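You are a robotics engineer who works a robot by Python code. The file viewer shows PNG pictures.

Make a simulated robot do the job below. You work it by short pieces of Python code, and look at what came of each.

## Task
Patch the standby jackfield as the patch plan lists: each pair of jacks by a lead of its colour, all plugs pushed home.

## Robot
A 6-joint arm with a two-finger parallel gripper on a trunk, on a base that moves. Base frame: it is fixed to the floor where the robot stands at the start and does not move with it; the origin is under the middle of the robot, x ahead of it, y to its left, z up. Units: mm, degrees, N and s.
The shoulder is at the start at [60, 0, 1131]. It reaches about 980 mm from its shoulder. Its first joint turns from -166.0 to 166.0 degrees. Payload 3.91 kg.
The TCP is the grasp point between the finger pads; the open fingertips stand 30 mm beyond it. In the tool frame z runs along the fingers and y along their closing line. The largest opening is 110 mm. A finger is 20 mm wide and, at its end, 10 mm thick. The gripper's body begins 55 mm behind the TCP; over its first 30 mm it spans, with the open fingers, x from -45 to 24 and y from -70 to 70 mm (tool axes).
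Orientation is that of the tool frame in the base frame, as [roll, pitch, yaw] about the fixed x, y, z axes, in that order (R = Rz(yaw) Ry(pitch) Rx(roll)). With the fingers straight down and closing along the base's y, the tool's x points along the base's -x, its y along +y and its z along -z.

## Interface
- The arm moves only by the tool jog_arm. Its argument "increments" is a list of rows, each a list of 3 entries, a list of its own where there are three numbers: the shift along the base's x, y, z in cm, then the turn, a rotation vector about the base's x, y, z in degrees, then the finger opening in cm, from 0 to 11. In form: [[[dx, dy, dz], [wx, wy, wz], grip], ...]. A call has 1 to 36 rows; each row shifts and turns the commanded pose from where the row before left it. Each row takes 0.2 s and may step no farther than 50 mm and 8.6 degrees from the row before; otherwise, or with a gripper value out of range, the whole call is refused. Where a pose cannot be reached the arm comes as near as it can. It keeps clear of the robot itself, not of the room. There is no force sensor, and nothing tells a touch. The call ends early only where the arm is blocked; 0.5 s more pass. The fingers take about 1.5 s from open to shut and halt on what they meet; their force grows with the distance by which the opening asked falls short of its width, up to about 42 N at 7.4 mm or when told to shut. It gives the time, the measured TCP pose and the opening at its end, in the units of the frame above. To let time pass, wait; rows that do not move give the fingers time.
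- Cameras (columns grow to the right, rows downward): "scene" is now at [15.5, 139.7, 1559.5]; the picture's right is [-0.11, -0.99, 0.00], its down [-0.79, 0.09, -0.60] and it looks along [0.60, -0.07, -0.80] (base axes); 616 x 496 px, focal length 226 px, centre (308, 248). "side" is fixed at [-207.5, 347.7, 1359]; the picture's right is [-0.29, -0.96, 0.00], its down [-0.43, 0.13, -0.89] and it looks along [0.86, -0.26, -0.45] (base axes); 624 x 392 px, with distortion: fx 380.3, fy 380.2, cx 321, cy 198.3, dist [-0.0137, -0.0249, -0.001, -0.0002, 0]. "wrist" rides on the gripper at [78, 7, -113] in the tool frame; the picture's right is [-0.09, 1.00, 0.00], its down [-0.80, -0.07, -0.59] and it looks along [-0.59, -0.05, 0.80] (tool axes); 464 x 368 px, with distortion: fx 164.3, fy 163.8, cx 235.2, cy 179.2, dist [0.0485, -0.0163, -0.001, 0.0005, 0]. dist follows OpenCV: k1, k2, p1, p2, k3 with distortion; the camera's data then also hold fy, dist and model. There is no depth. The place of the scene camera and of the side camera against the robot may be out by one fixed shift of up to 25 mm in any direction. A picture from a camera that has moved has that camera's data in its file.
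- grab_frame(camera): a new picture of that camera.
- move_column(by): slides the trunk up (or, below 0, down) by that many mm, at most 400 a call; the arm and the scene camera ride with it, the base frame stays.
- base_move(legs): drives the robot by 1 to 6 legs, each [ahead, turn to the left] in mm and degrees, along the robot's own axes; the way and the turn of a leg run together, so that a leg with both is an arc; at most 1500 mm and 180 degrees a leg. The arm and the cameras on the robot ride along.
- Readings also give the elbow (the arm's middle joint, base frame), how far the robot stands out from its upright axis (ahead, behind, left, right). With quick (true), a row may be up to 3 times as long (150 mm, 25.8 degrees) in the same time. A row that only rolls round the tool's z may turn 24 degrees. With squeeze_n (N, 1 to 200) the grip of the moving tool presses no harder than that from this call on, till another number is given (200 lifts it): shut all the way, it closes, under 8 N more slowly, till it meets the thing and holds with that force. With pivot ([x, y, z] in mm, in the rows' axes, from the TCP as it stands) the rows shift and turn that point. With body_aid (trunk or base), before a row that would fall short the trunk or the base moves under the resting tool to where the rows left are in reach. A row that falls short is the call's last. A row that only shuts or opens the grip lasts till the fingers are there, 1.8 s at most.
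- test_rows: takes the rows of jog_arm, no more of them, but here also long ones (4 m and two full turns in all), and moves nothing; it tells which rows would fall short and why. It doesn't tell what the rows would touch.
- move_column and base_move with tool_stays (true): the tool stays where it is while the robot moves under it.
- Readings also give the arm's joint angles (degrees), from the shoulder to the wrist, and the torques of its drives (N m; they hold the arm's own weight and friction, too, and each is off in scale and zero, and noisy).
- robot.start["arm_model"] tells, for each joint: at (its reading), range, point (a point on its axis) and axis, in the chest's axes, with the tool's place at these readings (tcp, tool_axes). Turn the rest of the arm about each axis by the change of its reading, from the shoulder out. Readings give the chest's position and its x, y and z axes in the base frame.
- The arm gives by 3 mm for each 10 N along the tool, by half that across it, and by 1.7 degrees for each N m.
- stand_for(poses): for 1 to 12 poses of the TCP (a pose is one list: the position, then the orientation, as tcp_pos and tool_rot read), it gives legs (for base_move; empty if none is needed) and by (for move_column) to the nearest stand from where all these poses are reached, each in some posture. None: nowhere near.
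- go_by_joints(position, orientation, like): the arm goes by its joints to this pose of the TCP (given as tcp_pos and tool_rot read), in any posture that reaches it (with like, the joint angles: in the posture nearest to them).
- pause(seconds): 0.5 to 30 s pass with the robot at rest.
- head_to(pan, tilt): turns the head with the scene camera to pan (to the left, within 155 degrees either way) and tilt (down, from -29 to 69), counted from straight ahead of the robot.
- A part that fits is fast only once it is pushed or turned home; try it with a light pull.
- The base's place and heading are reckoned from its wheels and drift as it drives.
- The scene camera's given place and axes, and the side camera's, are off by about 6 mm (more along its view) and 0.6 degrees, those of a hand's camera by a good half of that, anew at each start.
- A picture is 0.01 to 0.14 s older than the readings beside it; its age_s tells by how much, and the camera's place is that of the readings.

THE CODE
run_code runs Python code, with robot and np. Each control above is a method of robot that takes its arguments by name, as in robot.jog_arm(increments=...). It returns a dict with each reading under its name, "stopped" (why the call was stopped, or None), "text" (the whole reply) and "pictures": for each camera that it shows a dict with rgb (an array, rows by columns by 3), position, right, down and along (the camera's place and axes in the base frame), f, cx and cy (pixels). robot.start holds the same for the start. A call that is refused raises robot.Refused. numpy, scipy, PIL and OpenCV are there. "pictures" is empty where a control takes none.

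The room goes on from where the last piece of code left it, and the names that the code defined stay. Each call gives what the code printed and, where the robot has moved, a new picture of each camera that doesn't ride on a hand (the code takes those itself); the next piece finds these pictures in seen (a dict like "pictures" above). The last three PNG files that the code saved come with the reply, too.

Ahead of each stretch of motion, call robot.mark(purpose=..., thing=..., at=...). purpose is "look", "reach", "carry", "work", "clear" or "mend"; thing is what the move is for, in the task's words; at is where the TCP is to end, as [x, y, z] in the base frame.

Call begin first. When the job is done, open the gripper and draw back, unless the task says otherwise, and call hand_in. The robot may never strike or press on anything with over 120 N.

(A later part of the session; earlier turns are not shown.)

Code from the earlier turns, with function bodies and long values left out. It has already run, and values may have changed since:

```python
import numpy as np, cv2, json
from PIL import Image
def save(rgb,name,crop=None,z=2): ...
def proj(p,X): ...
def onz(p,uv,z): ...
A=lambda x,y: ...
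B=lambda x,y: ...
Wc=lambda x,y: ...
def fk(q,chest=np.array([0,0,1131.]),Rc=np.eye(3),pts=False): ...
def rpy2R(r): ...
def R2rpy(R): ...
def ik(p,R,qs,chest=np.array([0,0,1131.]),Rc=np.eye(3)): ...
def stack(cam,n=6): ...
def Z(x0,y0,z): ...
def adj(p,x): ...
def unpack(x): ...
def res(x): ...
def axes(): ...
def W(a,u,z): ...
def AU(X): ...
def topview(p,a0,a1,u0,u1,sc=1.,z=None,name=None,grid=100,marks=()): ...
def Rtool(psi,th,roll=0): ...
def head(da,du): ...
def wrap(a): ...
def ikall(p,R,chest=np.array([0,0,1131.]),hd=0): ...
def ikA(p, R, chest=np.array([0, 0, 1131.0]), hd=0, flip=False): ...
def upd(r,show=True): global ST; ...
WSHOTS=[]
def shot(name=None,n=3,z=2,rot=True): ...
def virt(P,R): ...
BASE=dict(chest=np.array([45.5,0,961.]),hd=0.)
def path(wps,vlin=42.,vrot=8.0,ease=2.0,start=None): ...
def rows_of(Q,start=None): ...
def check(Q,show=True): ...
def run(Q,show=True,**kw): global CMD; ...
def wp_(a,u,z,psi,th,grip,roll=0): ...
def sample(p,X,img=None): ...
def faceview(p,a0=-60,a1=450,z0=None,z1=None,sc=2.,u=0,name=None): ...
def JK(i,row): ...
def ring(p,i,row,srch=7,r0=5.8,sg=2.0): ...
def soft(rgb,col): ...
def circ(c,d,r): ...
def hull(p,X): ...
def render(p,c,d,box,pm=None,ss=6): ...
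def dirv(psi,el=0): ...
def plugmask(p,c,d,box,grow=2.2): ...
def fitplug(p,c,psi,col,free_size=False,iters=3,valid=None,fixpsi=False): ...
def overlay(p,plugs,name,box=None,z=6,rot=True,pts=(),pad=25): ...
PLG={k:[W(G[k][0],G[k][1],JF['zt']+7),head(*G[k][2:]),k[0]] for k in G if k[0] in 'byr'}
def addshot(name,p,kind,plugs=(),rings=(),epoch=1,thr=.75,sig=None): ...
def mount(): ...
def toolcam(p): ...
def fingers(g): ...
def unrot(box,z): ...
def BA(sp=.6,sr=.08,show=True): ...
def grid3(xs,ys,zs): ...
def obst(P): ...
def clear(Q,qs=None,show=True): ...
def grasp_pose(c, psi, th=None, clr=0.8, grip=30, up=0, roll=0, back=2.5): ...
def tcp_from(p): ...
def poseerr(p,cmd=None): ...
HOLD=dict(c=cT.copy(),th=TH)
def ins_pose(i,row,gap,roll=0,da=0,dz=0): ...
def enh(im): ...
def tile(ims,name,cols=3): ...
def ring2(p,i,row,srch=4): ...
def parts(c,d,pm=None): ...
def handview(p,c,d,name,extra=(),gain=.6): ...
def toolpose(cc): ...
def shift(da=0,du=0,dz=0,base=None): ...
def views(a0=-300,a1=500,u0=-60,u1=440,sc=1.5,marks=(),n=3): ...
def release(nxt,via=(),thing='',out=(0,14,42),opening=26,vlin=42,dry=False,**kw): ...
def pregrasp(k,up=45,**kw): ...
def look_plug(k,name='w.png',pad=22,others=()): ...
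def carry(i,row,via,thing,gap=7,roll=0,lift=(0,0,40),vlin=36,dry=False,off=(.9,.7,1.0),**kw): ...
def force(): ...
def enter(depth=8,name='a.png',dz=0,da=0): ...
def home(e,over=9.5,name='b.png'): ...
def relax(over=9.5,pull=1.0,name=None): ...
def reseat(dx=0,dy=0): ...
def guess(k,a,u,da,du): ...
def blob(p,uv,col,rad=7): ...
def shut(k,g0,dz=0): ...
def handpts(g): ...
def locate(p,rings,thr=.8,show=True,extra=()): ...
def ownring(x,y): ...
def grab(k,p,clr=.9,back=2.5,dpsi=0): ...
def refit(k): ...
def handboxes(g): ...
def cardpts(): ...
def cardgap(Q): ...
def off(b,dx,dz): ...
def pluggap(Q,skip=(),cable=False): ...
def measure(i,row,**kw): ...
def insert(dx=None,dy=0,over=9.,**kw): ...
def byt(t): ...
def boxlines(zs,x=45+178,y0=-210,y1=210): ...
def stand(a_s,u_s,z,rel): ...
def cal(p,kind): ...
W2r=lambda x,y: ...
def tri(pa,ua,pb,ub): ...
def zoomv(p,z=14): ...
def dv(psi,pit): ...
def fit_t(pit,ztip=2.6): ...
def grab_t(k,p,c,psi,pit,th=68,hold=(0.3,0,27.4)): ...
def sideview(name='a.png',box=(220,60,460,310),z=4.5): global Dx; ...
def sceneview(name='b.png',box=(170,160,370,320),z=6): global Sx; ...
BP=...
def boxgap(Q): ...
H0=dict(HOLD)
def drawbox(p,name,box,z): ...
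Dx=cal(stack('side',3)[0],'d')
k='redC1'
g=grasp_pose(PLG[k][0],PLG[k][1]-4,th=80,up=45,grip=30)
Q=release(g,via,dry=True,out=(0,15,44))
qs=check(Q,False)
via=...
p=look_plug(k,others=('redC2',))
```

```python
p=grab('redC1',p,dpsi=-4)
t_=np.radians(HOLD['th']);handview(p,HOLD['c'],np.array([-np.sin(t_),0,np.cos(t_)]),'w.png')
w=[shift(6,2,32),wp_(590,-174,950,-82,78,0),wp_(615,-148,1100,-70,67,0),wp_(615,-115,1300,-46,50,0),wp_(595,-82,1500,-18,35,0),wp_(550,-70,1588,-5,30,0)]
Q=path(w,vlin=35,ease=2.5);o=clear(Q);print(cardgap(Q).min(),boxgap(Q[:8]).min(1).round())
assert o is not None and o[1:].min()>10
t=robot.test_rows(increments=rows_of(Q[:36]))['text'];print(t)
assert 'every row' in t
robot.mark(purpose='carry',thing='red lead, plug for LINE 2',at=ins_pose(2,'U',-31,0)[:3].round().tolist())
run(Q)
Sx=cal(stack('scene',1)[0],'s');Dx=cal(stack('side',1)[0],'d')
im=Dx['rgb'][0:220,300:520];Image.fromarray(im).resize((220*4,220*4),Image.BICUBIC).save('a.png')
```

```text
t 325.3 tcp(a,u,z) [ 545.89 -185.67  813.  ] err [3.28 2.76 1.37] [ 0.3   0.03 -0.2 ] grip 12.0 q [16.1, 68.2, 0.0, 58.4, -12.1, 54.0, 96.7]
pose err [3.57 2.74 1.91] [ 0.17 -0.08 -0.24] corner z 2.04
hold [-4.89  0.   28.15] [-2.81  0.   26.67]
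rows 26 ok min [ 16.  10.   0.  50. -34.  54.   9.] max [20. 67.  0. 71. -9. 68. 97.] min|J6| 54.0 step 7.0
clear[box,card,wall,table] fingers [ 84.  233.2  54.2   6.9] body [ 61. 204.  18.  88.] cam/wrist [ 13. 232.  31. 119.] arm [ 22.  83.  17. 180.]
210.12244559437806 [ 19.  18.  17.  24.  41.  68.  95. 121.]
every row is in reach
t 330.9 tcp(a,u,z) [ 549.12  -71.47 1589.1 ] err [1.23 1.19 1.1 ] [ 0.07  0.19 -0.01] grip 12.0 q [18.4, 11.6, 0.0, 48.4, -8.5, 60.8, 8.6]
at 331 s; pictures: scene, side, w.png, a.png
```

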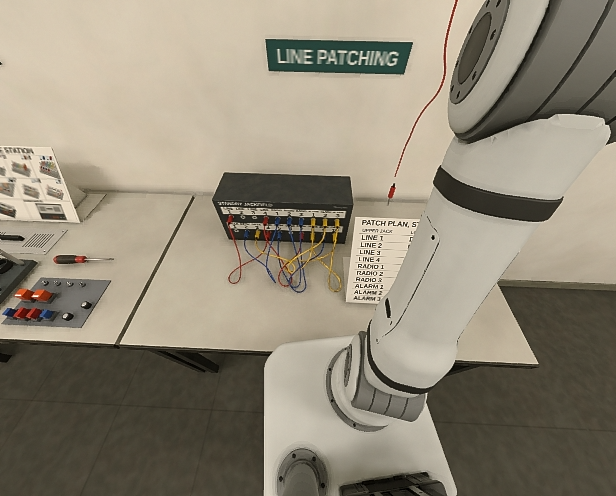

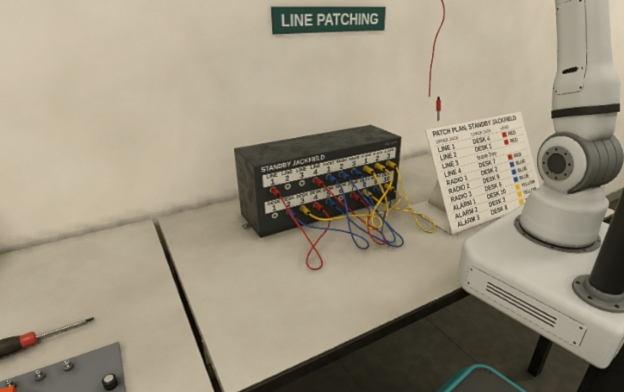

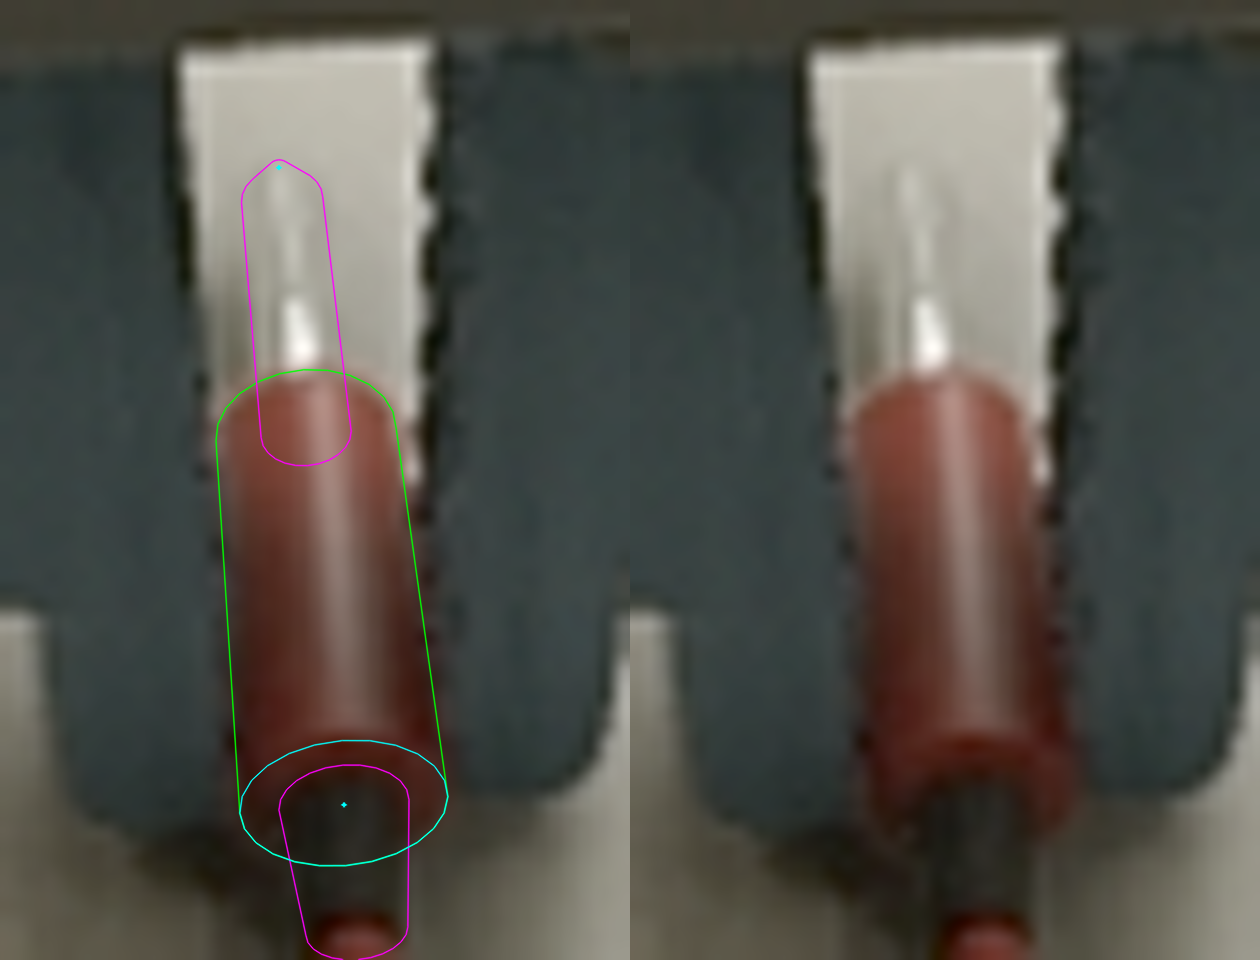

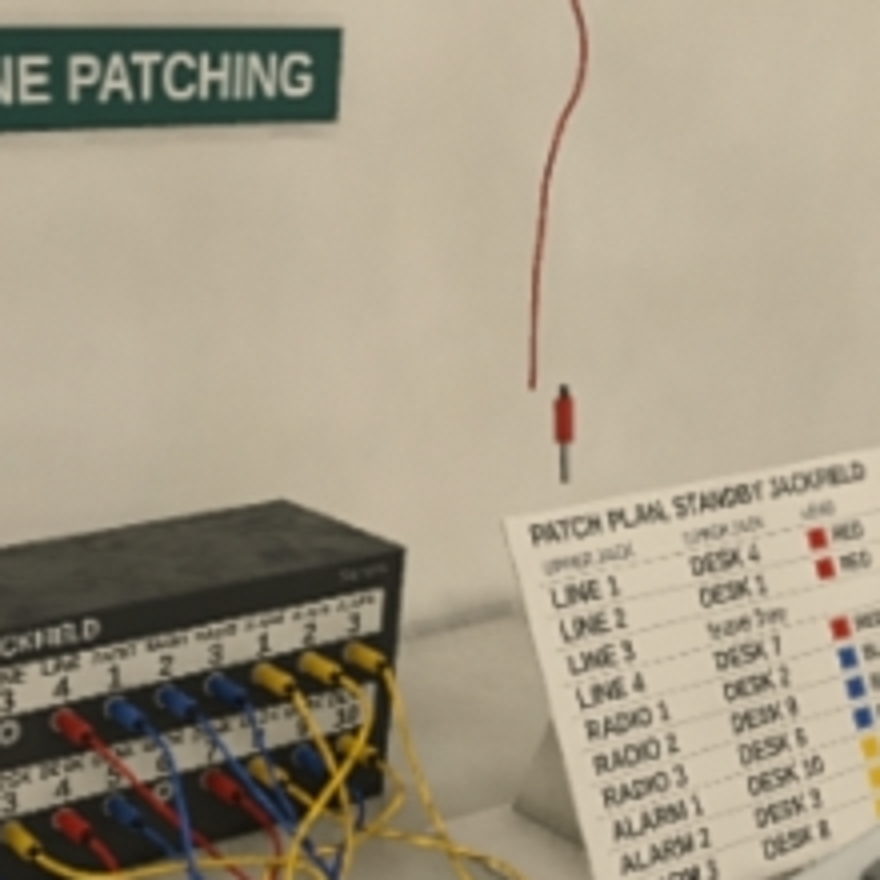

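```python
w=[wp_(430,-70,1592,4,30,0),wp_(200,-28,1592,22,30,0),wp_(-20,90,1545,43,33,0),wp_(-138,165,1445,53,38,0),wp_(-168,182,1358,55,42,0)]
Q=path(w,vlin=36,ease=4);o=clear(Q)
t=robot.test_rows(increments=rows_of(Q[:36]))['text'];print(t)
assert o is not None and 'every row' in t
robot.mark(purpose='carry',thing='red lead, plug for LINE 2',at=ins_pose(2,'U',-31,0)[:3].round().tolist())
run(Q)
```

```text
rows 29 ok min [-57.   9.   0.  48. -25.  48.   9.] max [18. 19.  0. 70. -9. 63. 34.] min|J6| 48.0 step 4.0
clear[box,card,wall,table] fingers [396.3 552.6 157.8 550.3] body [430. 557. 205. 597.] cam/wrist [463. 505. 257. 571.] arm [449. 307. 301. 498.]
every row is in reach
t 339.7 tcp(a,u,z) [-168.57  179.68 1358.6 ] err [2.13 1.08 0.6 ] [-0.21  0.23  0.17] grip 12.0 q [-57.0, 19.6, 0.0, 69.8, -23.8, 48.0, 33.2]
at 340 s; pictures: scene, side
```

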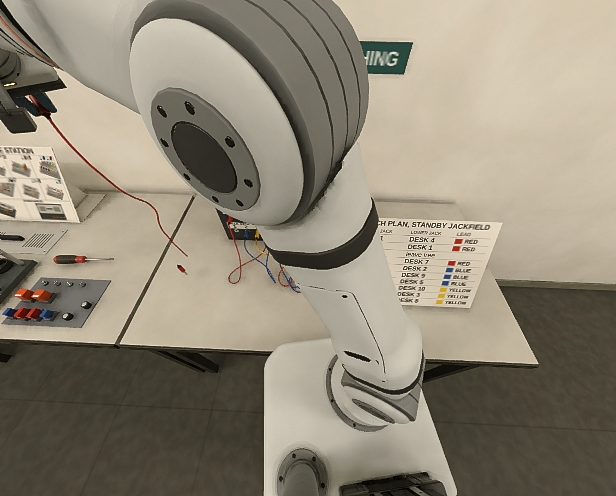

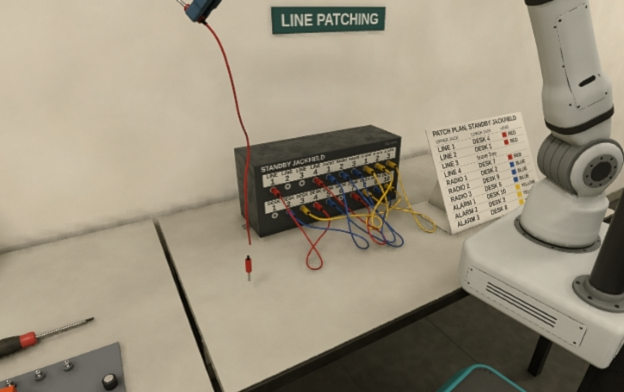

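```python
tgt=shift(-1,2,-.3,base=ins_pose(2,'U',9,0));pre=shift(-1,20,16,base=tgt)
Q=path([wp_(-164,182,1314,55,44,0),wp_(-138,182,1262,52,50,0),wp_(-62,172,1160,42,62,0),wp_(18,135,1045,22,75,0),pre,tgt],vlin=33,ease=2.5);o=clear(Q);gp=(pluggap(Q).min(),pluggap(Q,cable=True).min());print(gp)
clear([ins_pose(2,'U',-31,0)])
assert o is not None and min(gp)>10
robot.mark(purpose='carry',thing='red lead, plug for LINE 2',at=ins_pose(2,'U',-31,0)[:3].round().tolist())
r=run(Q);HOLD.update(i=2,row='U',thing='red lead, plug for LINE 2')
e,ax,p=measure(2,'U',name='a.png');save(p['rgb'][::-1,::-1],'w.png');sideview('b.png',box=(190,80,430,330))
```

```text
rows 18 ok min [-57.  18.   0.  71. -25.  38.  34.] max [-34.  38.   0. 103. -11.  47.  54.] min|J6| 38.0 step 4.0
clear[box,card,wall,table] fingers [ 50.5 356.2 312.5 131.7] body [ 34. 321. 291. 213.] cam/wrist [ 77. 335. 305. 244.] arm [124. 299. 303. 305.]
(np.float64(20.465170967931353), np.float64(23.099746868794153))
rows 1 ok min [-31.  42.   0.  91. -10.  41.  47.] max [-31.  42.   0.  91. -10.  41.  47.] min|J6| 41.0 step 0
clear[box,card,wall,table] fingers [  8.5 361.1 270.5 132. ] body [ 14. 322. 249. 213.] cam/wrist [ 51. 337. 263. 244.] arm [105. 287. 261. 305.]
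t 343.9 tcp(a,u,z) [ 40.64  62.71 944.1 ] err [2.52 1.76 0.9 ] [ 0.02 -0.1   0.02] grip 12.0 q [-34.1, 38.1, 0.0, 97.2, -11.2, 37.9, 51.6]
tip-jack [-1.62  8.74  1.63] axis [0.16 0.09] rings ['L1', 'L6'] hand-cmd(a,u,z) [-0.78 -2.22  1.85] tq [-0.86, -16.98, -0.43, -3.97, -0.15, -0.17, -0.01]
at 344 s; pictures: scene, side, a.png, w.png, b.png
```

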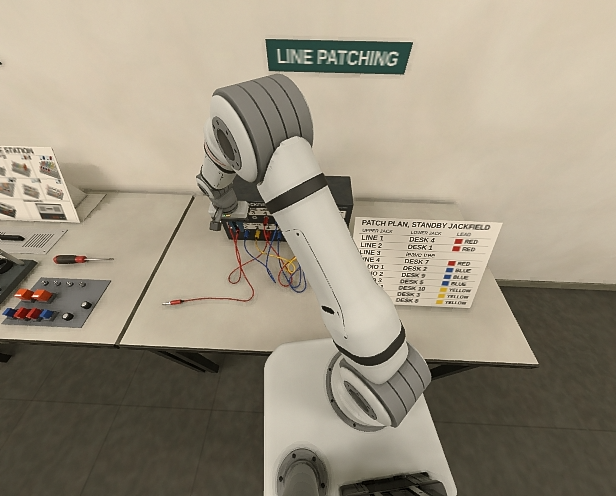

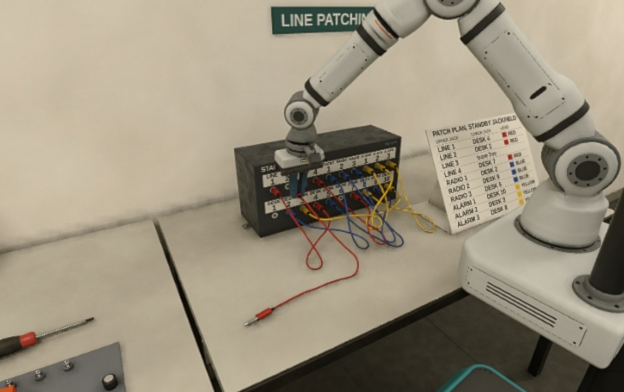

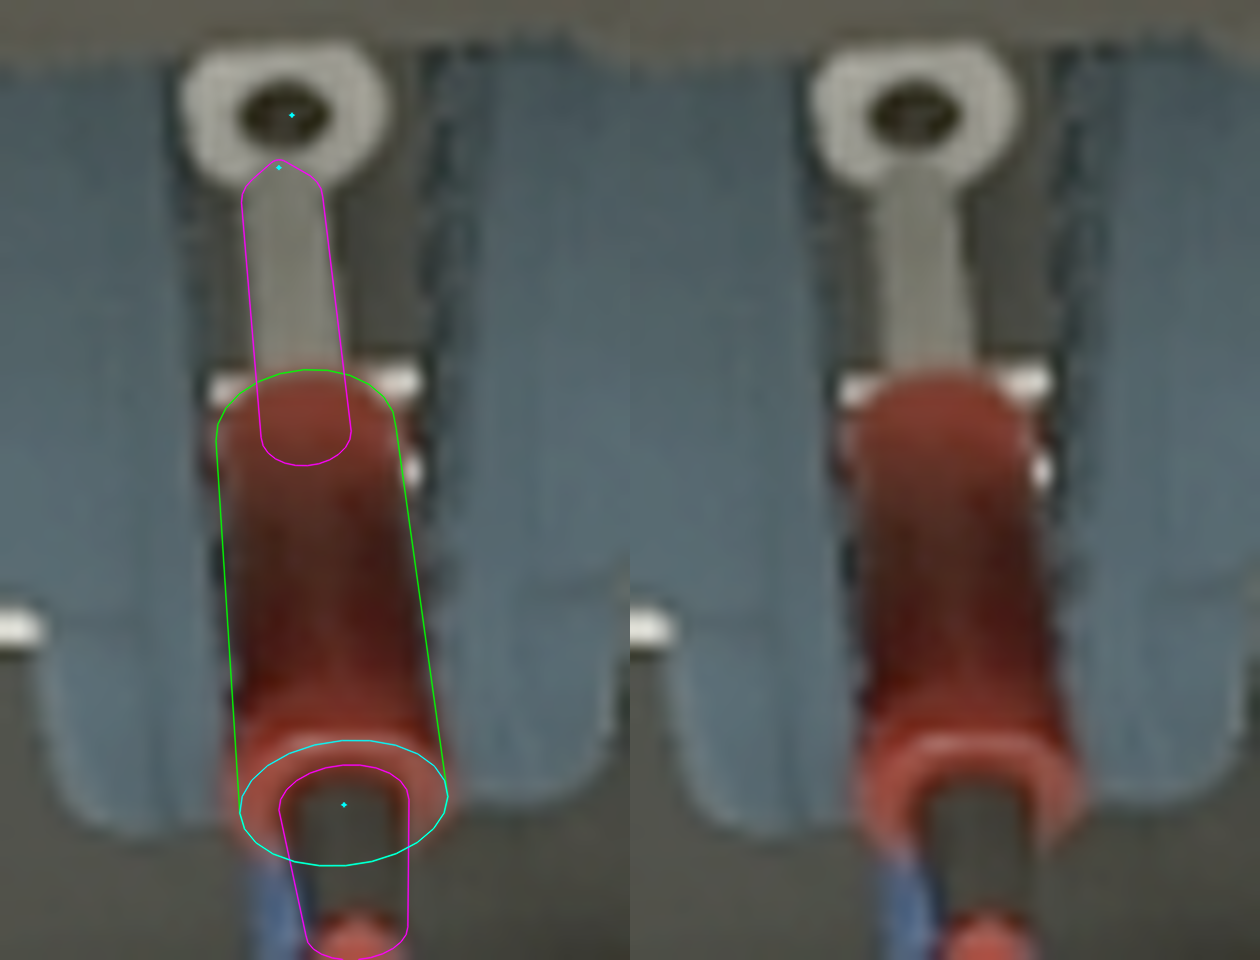

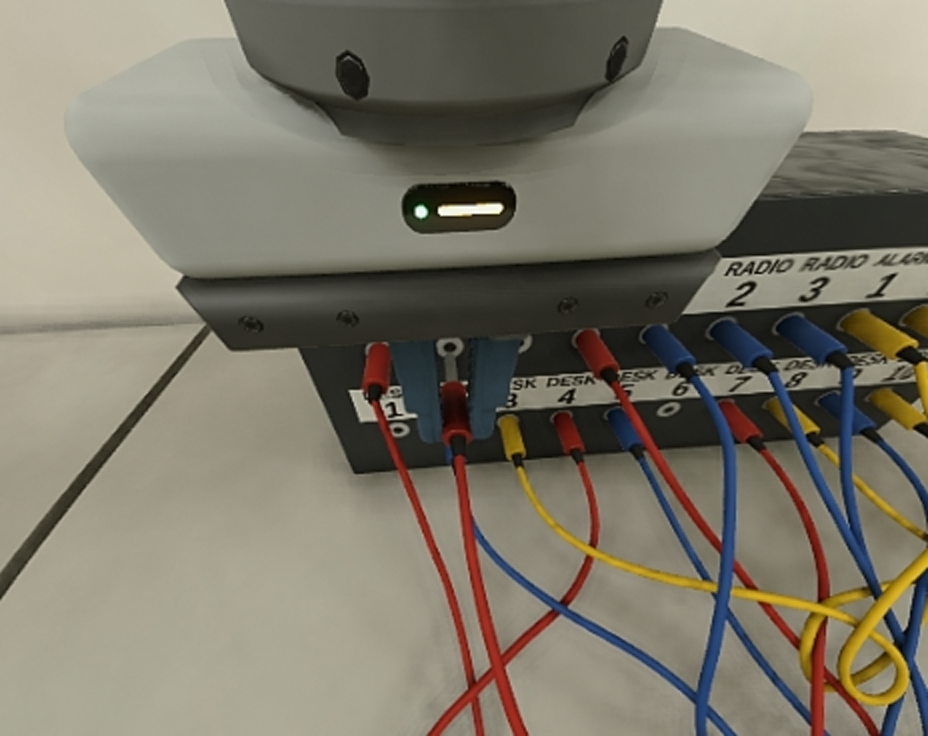

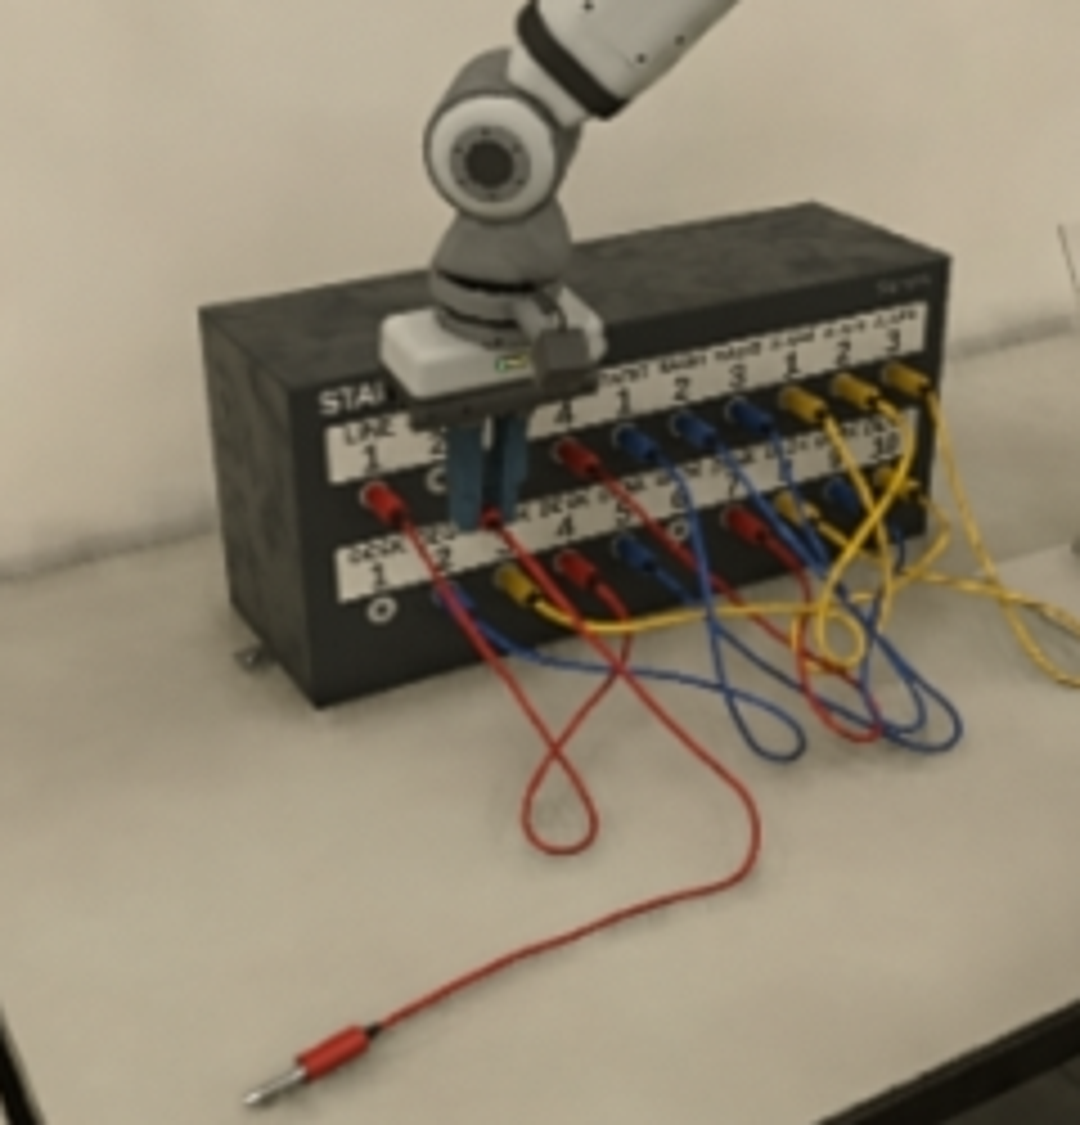

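```python
ownring(285,115)
ok=insert(0,4,over=8.5)
if ok: e,ax,p=measure(2,'U',name='w.png',show=False)
Sx,Dx=views(a0=-280,a1=200,u0=20,u1=400,sc=2.6,n=4)
```

```text
correct 1.2347802994823098 -1.3536867502323275 gap 7.9344149251487135
tip-jack [-0.06 -8.08 -0.26] axis [-0.04  0.01] rings ['L1', 'L6'] hand-cmd(a,u,z) [-0.24 -2.26  1.73] tq [1.91, -16.94, -0.45, -3.76, -0.18, -0.02, 0.03]
tip-jack [ -0.1  -31.12  -0.1 ] axis [-0.04 -0.68] rings ['L1', 'L6'] hand-cmd(a,u,z) [-0.31  5.29  2.56] tq [11.1, -18.29, -0.56, -9.23, -2.26, -1.8, 0.01]
lag 7.9
tip-jack [  0.05 -30.98   0.25] axis [-0.08 -0.  ] rings ['L1', 'L6'] hand-cmd(a,u,z) [ 0.02 -4.12  2.25] tq [-0.35, -16.46, -0.6, -2.25, 0.22, 0.54, 0.04]
moved on pull [0.14 0.15 0.35]
at 347 s; pictures: scene, side, w.png, a.png, b.png
```

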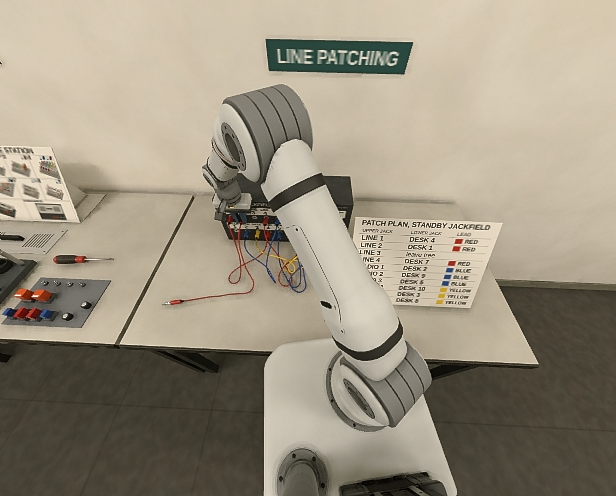

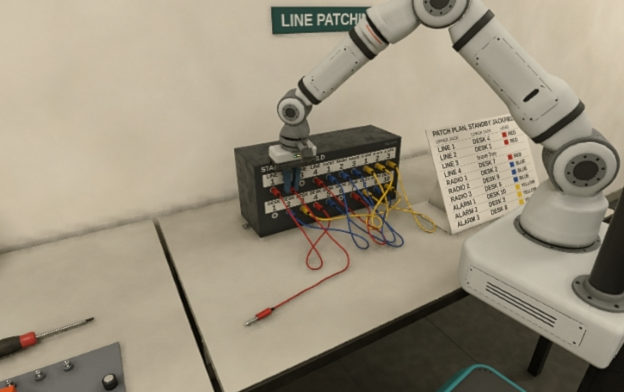

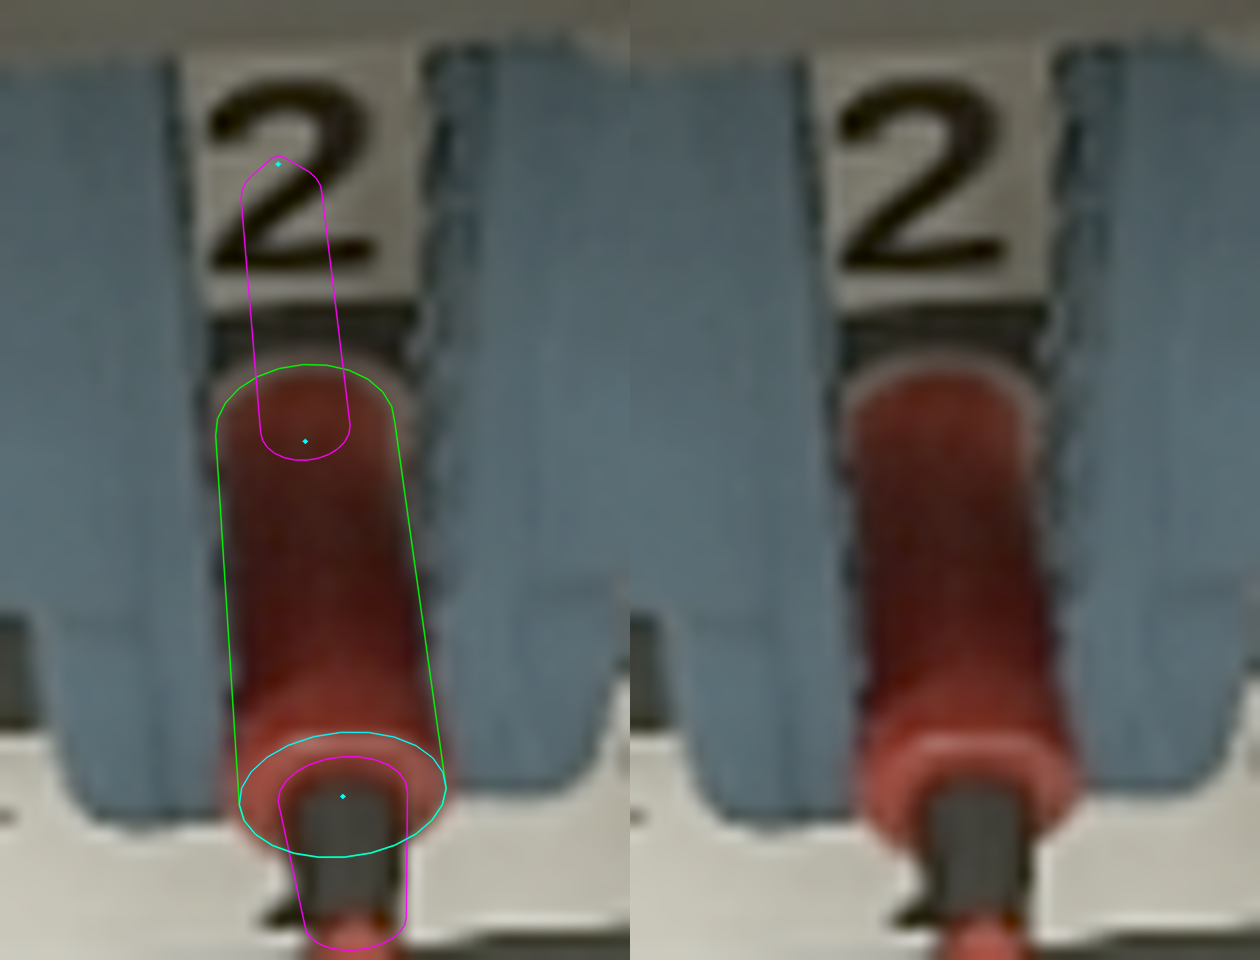

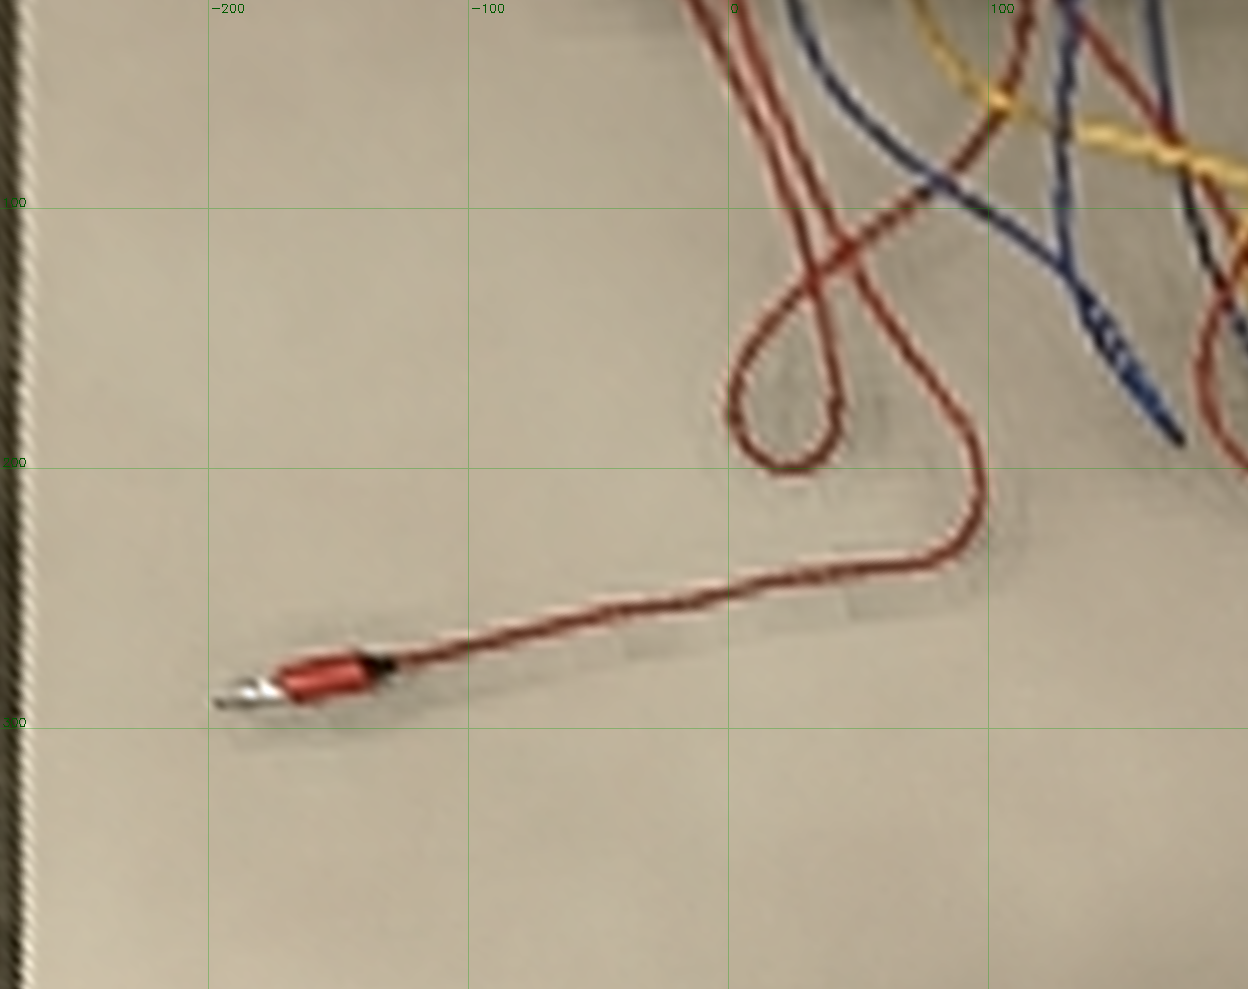

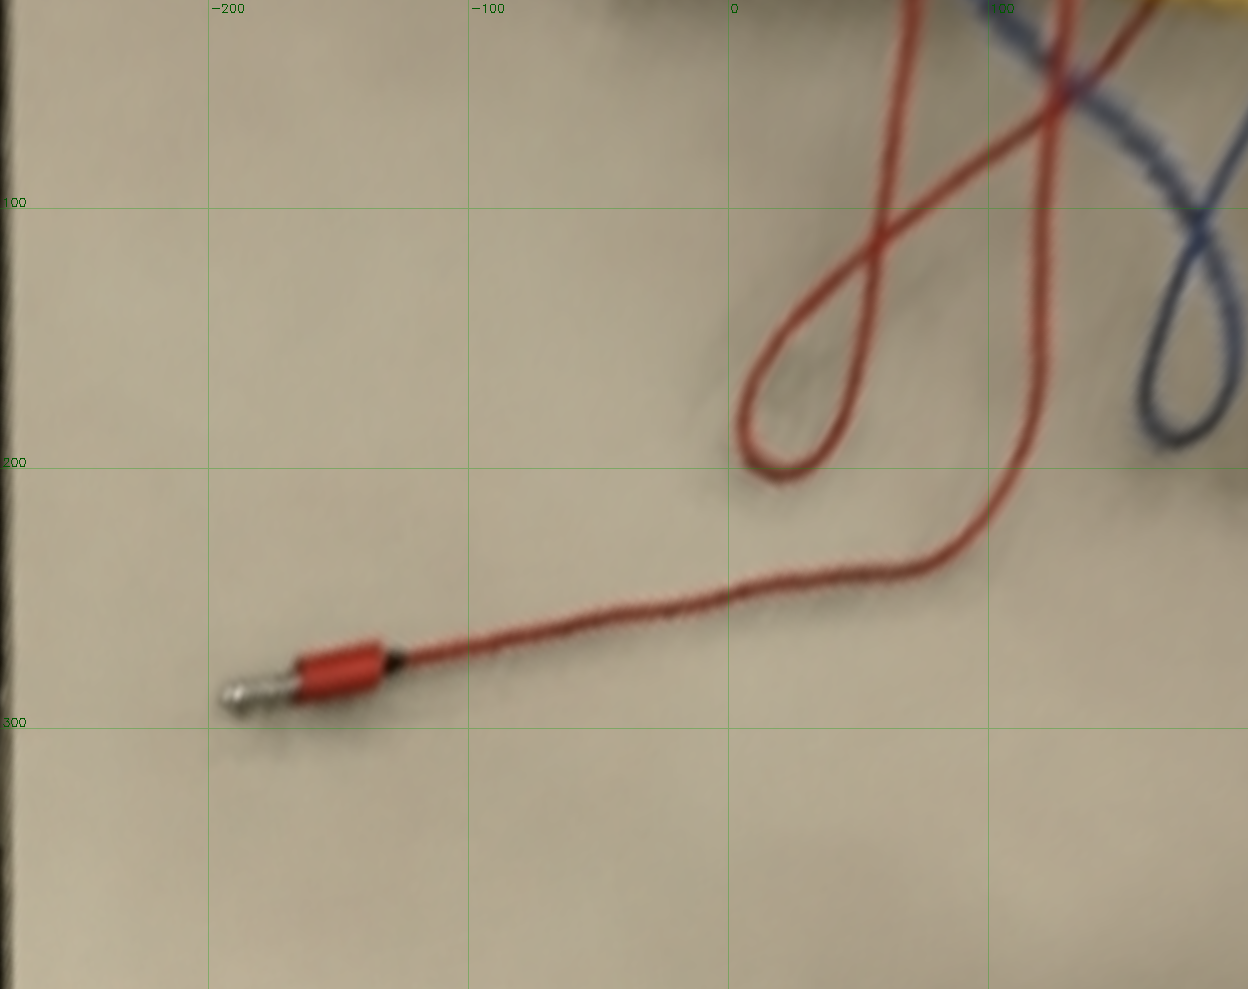

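```python
guess('redC2',-152,281,-.98,.19);refit('redC2');k='redC2';print(PLG[k][1])
g=pregrasp(k,up=45,th=68,grip=30)
via=[wp_(5,95,1010,38,79,26),wp_(-75,195,975,80,77,29),wp_(-130,265,900,108,70,30)]
Q=release(g,via,dry=True,out=(0,12,44));print(pluggap(Q).min(),pluggap(Q,cable=True).min())
qs=check(Q,False);print(qs[::3].round())
H0=dict(HOLD);HOLD.update(th=68,c=np.array([.3,0,28]))
for roll in(-42,-47,-52):
    q=ins_pose(1,'L',-31-2,roll);q2=ins_pose(1,'L',9,roll);qo=q.copy();qo[6]=26;print(roll,pluggap([q,qo,q2]).round(1),pluggap([q,qo,q2],cable=True).round(1));clear([q,q2])
HOLD.clear();HOLD.update(H0)
```

```text
[array([-149.53,  280.94,  786.64]), array([-150.57,  281.46,  786.64])]
114.05629995879572
rows 17 ok min [-54.  31.   0.  92. -10.  20. -76.] max [-32.  47.   0. 101.  42.  44.  48.] min|J6| 20.0 step 16.0
clear[box,card,wall,table] fingers [ 15.4 342.9 277.4  45.8] body [ 22. 321. 256. 119.] cam/wrist [ 62. 336. 270. 134.] arm [115. 291. 268. 208.]
5.908170310422497 17.39871915517769
[[-32.  40.   0.  92. -10.  41.  48.]
 [-35.  33.   0.  95.  -8.  43.  37.]
 [-40.  31.   0.  98.  -4.  40.  16.]
 [-46.  33.   0. 100.   1.  35.  -5.]
 [-51.  37.   0. 101.  12.  28. -31.]
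 [-54.  46.   0. 101.  39.  20. -72.]]
-42 [12.4  8.  24.3] [11.7 11.7  7.5]
rows 2 ok min [-48.  66.   0.  58. -43.  77.  65.] max [-45.  70.   0.  66. -42.  79.  69.] min|J6| 77.0 step 8.0
clear[box,card,wall,table] fingers [  2.7 429.7 264.7  48.5] body [  2. 426. 264.  71.] cam/wrist [ 45. 474. 290. 109.] arm [ 79. 269. 302. 160.]
-47 [16.8 12.8 27. ] [15.9 15.9 11.3]
rows 2 ok min [-49.  69.   0.  53. -44.  83.  62.] max [-46.  73.   0.  62. -43.  84.  67.] min|J6| 83.0 step 9.0
clear[box,card,wall,table] fingers [  2.7 429.8 264.7  48.2] body [  2. 434. 264.  63.] cam/wrist [ 51. 480. 290. 102.] arm [ 89. 266. 302. 147.]
-52 [21.9 17.2 29.4] [20.7 20.7 15. ]
rows 2 ok min [-49.  72.   0.  48. -46.  88.  59.] max [-46.  76.   0.  57. -45.  90.  65.] min|J6| 88.0 step 10.0
clear[box,card,wall,table] fingers [  2.7 430.  264.7  48. ] body [  5. 442. 264.  55.] cam/wrist [ 57. 486. 290.  94.] arm [ 98. 262. 302. 133.]
at 347 s; pictures: none, as the robot has not moved
```

```python
r=release(g,via,thing='red lead, plug for DESK 1',out=(0,12,44))
p=look_plug(k)
```

```text
rows 17 ok min [-54.  31.   0.  92. -10.  20. -76.] max [-32.  47.   0. 101.  42.  44.  48.] min|J6| 20.0 step 16.0
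clear[box,card,wall,table] fingers [ 15.4 342.9 277.4  45.8] body [ 22. 321. 256. 119.] cam/wrist [ 62. 336. 270. 134.] arm [115. 291. 268. 208.]
t 352.1 tcp(a,u,z) [-139.55  275.23  858.1 ] err [4.01 0.49 0.5 ] [-0.09 -0.04 -0.26] grip 30.4 q [-54.0, 46.6, 0.0, 100.2, 41.1, 20.4, -75.0]
redC2 at [-153.85  281.27  786.64] moved [-3.8   0.07] psi 114.7 was 114.1 rms 0.16
pose err [6.23 1.21 2.09] [-0.18  0.07 -0.32]
at 352 s; pictures: scene, side, w.png
```

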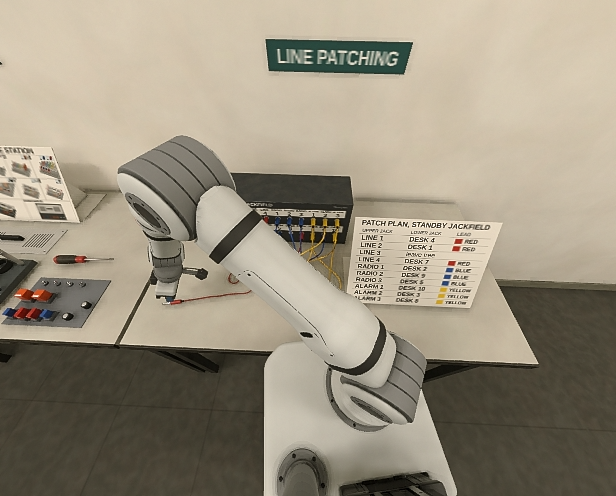

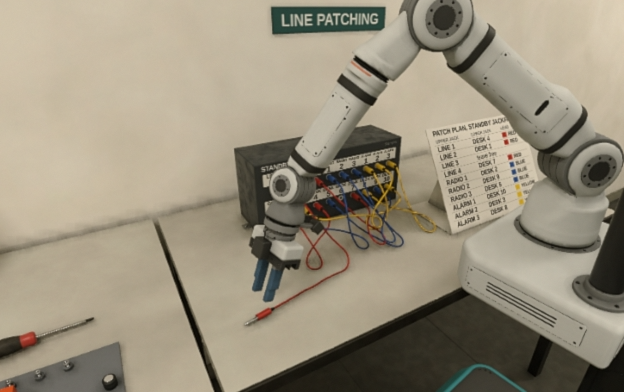

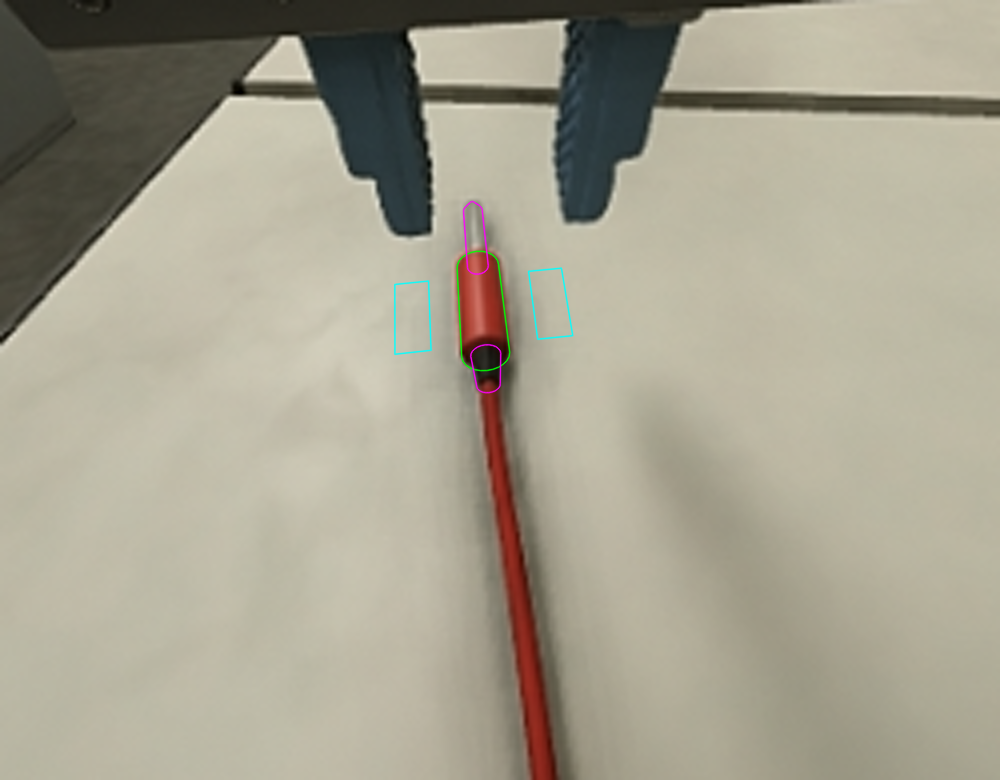

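```python
p=grab('redC2',p,clr=1.2)
tgt=shift(-.5,2,-.5,base=ins_pose(1,'L',9,-47));pre=shift(-10,20,9,base=tgt)
Q=path([shift(1,-2,33),wp_(-130,255,890,92,73,0,-5),wp_(-95,190,912,52,73,0,-23),wp_(-58,128,895,22,69,0,-42),pre,tgt],vlin=33,ease=2.5);o=clear(Q);gp=(pluggap(Q).min(),pluggap(Q,cable=True).min());print(gp)
assert o is not None and min(gp)>6
robot.mark(purpose='carry',thing='red lead, plug for DESK 1',at=ins_pose(1,'L',-31,-47)[:3].round().tolist())
r=run(Q);HOLD.update(i=1,row='L',thing='red lead, plug for DESK 1')
p=shot('w.png');sideview('b.png',box=(190,80,430,330))
e,ax,p=measure(1,'L',name='a.png')
```

```text
t 354.0 tcp(a,u,z) [-144.82  282.01  812.  ] err [3.43 1.19 0.5 ] [-0.22  0.    0.16] grip 12.6 q [-54.8, 52.1, 0.0, 98.6, 49.1, 17.7, -83.7]
pose err [4.34 0.53 1.37] [-0.16 -0.02  0.19] corner z 1.06
hold [ 0.78  0.   27.95] [ 0.74  0.   28.13]
rows 19 ok min [-58.  42.   0.  62. -43.  18. -83.] max [-49.  69.   0. 101.  49.  84.  68.] min|J6| 18.0 step 22.0
clear[box,card,wall,table] fingers [ 46.3 430.1 308.3   6.2] body [ 46. 434. 308.  63.] cam/wrist [ 87. 421. 333.  95.] arm [121. 279. 345. 146.]
(np.float64(28.5280897290303), np.float64(11.582067313765833))
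t 358.4 tcp(a,u,z) [-17.64  64.35 857.5 ] err [ 2.85 -1.47  0.58] [0.1  0.52 0.04] grip 12.6 q [-48.5, 68.5, 0.0, 62.3, -42.9, 82.2, 66.9]
tip-jack [ 1.28  7.97 -0.03] axis [ 0.03 -0.34] rings [] hand-cmd(a,u,z) [ 1.86 -3.14  0.93] tq [-0.87, -21.21, -0.7, -3.99, -0.59, 0.4, -0.08]
at 358 s; pictures: scene, side, w.png, b.png, a.png
```

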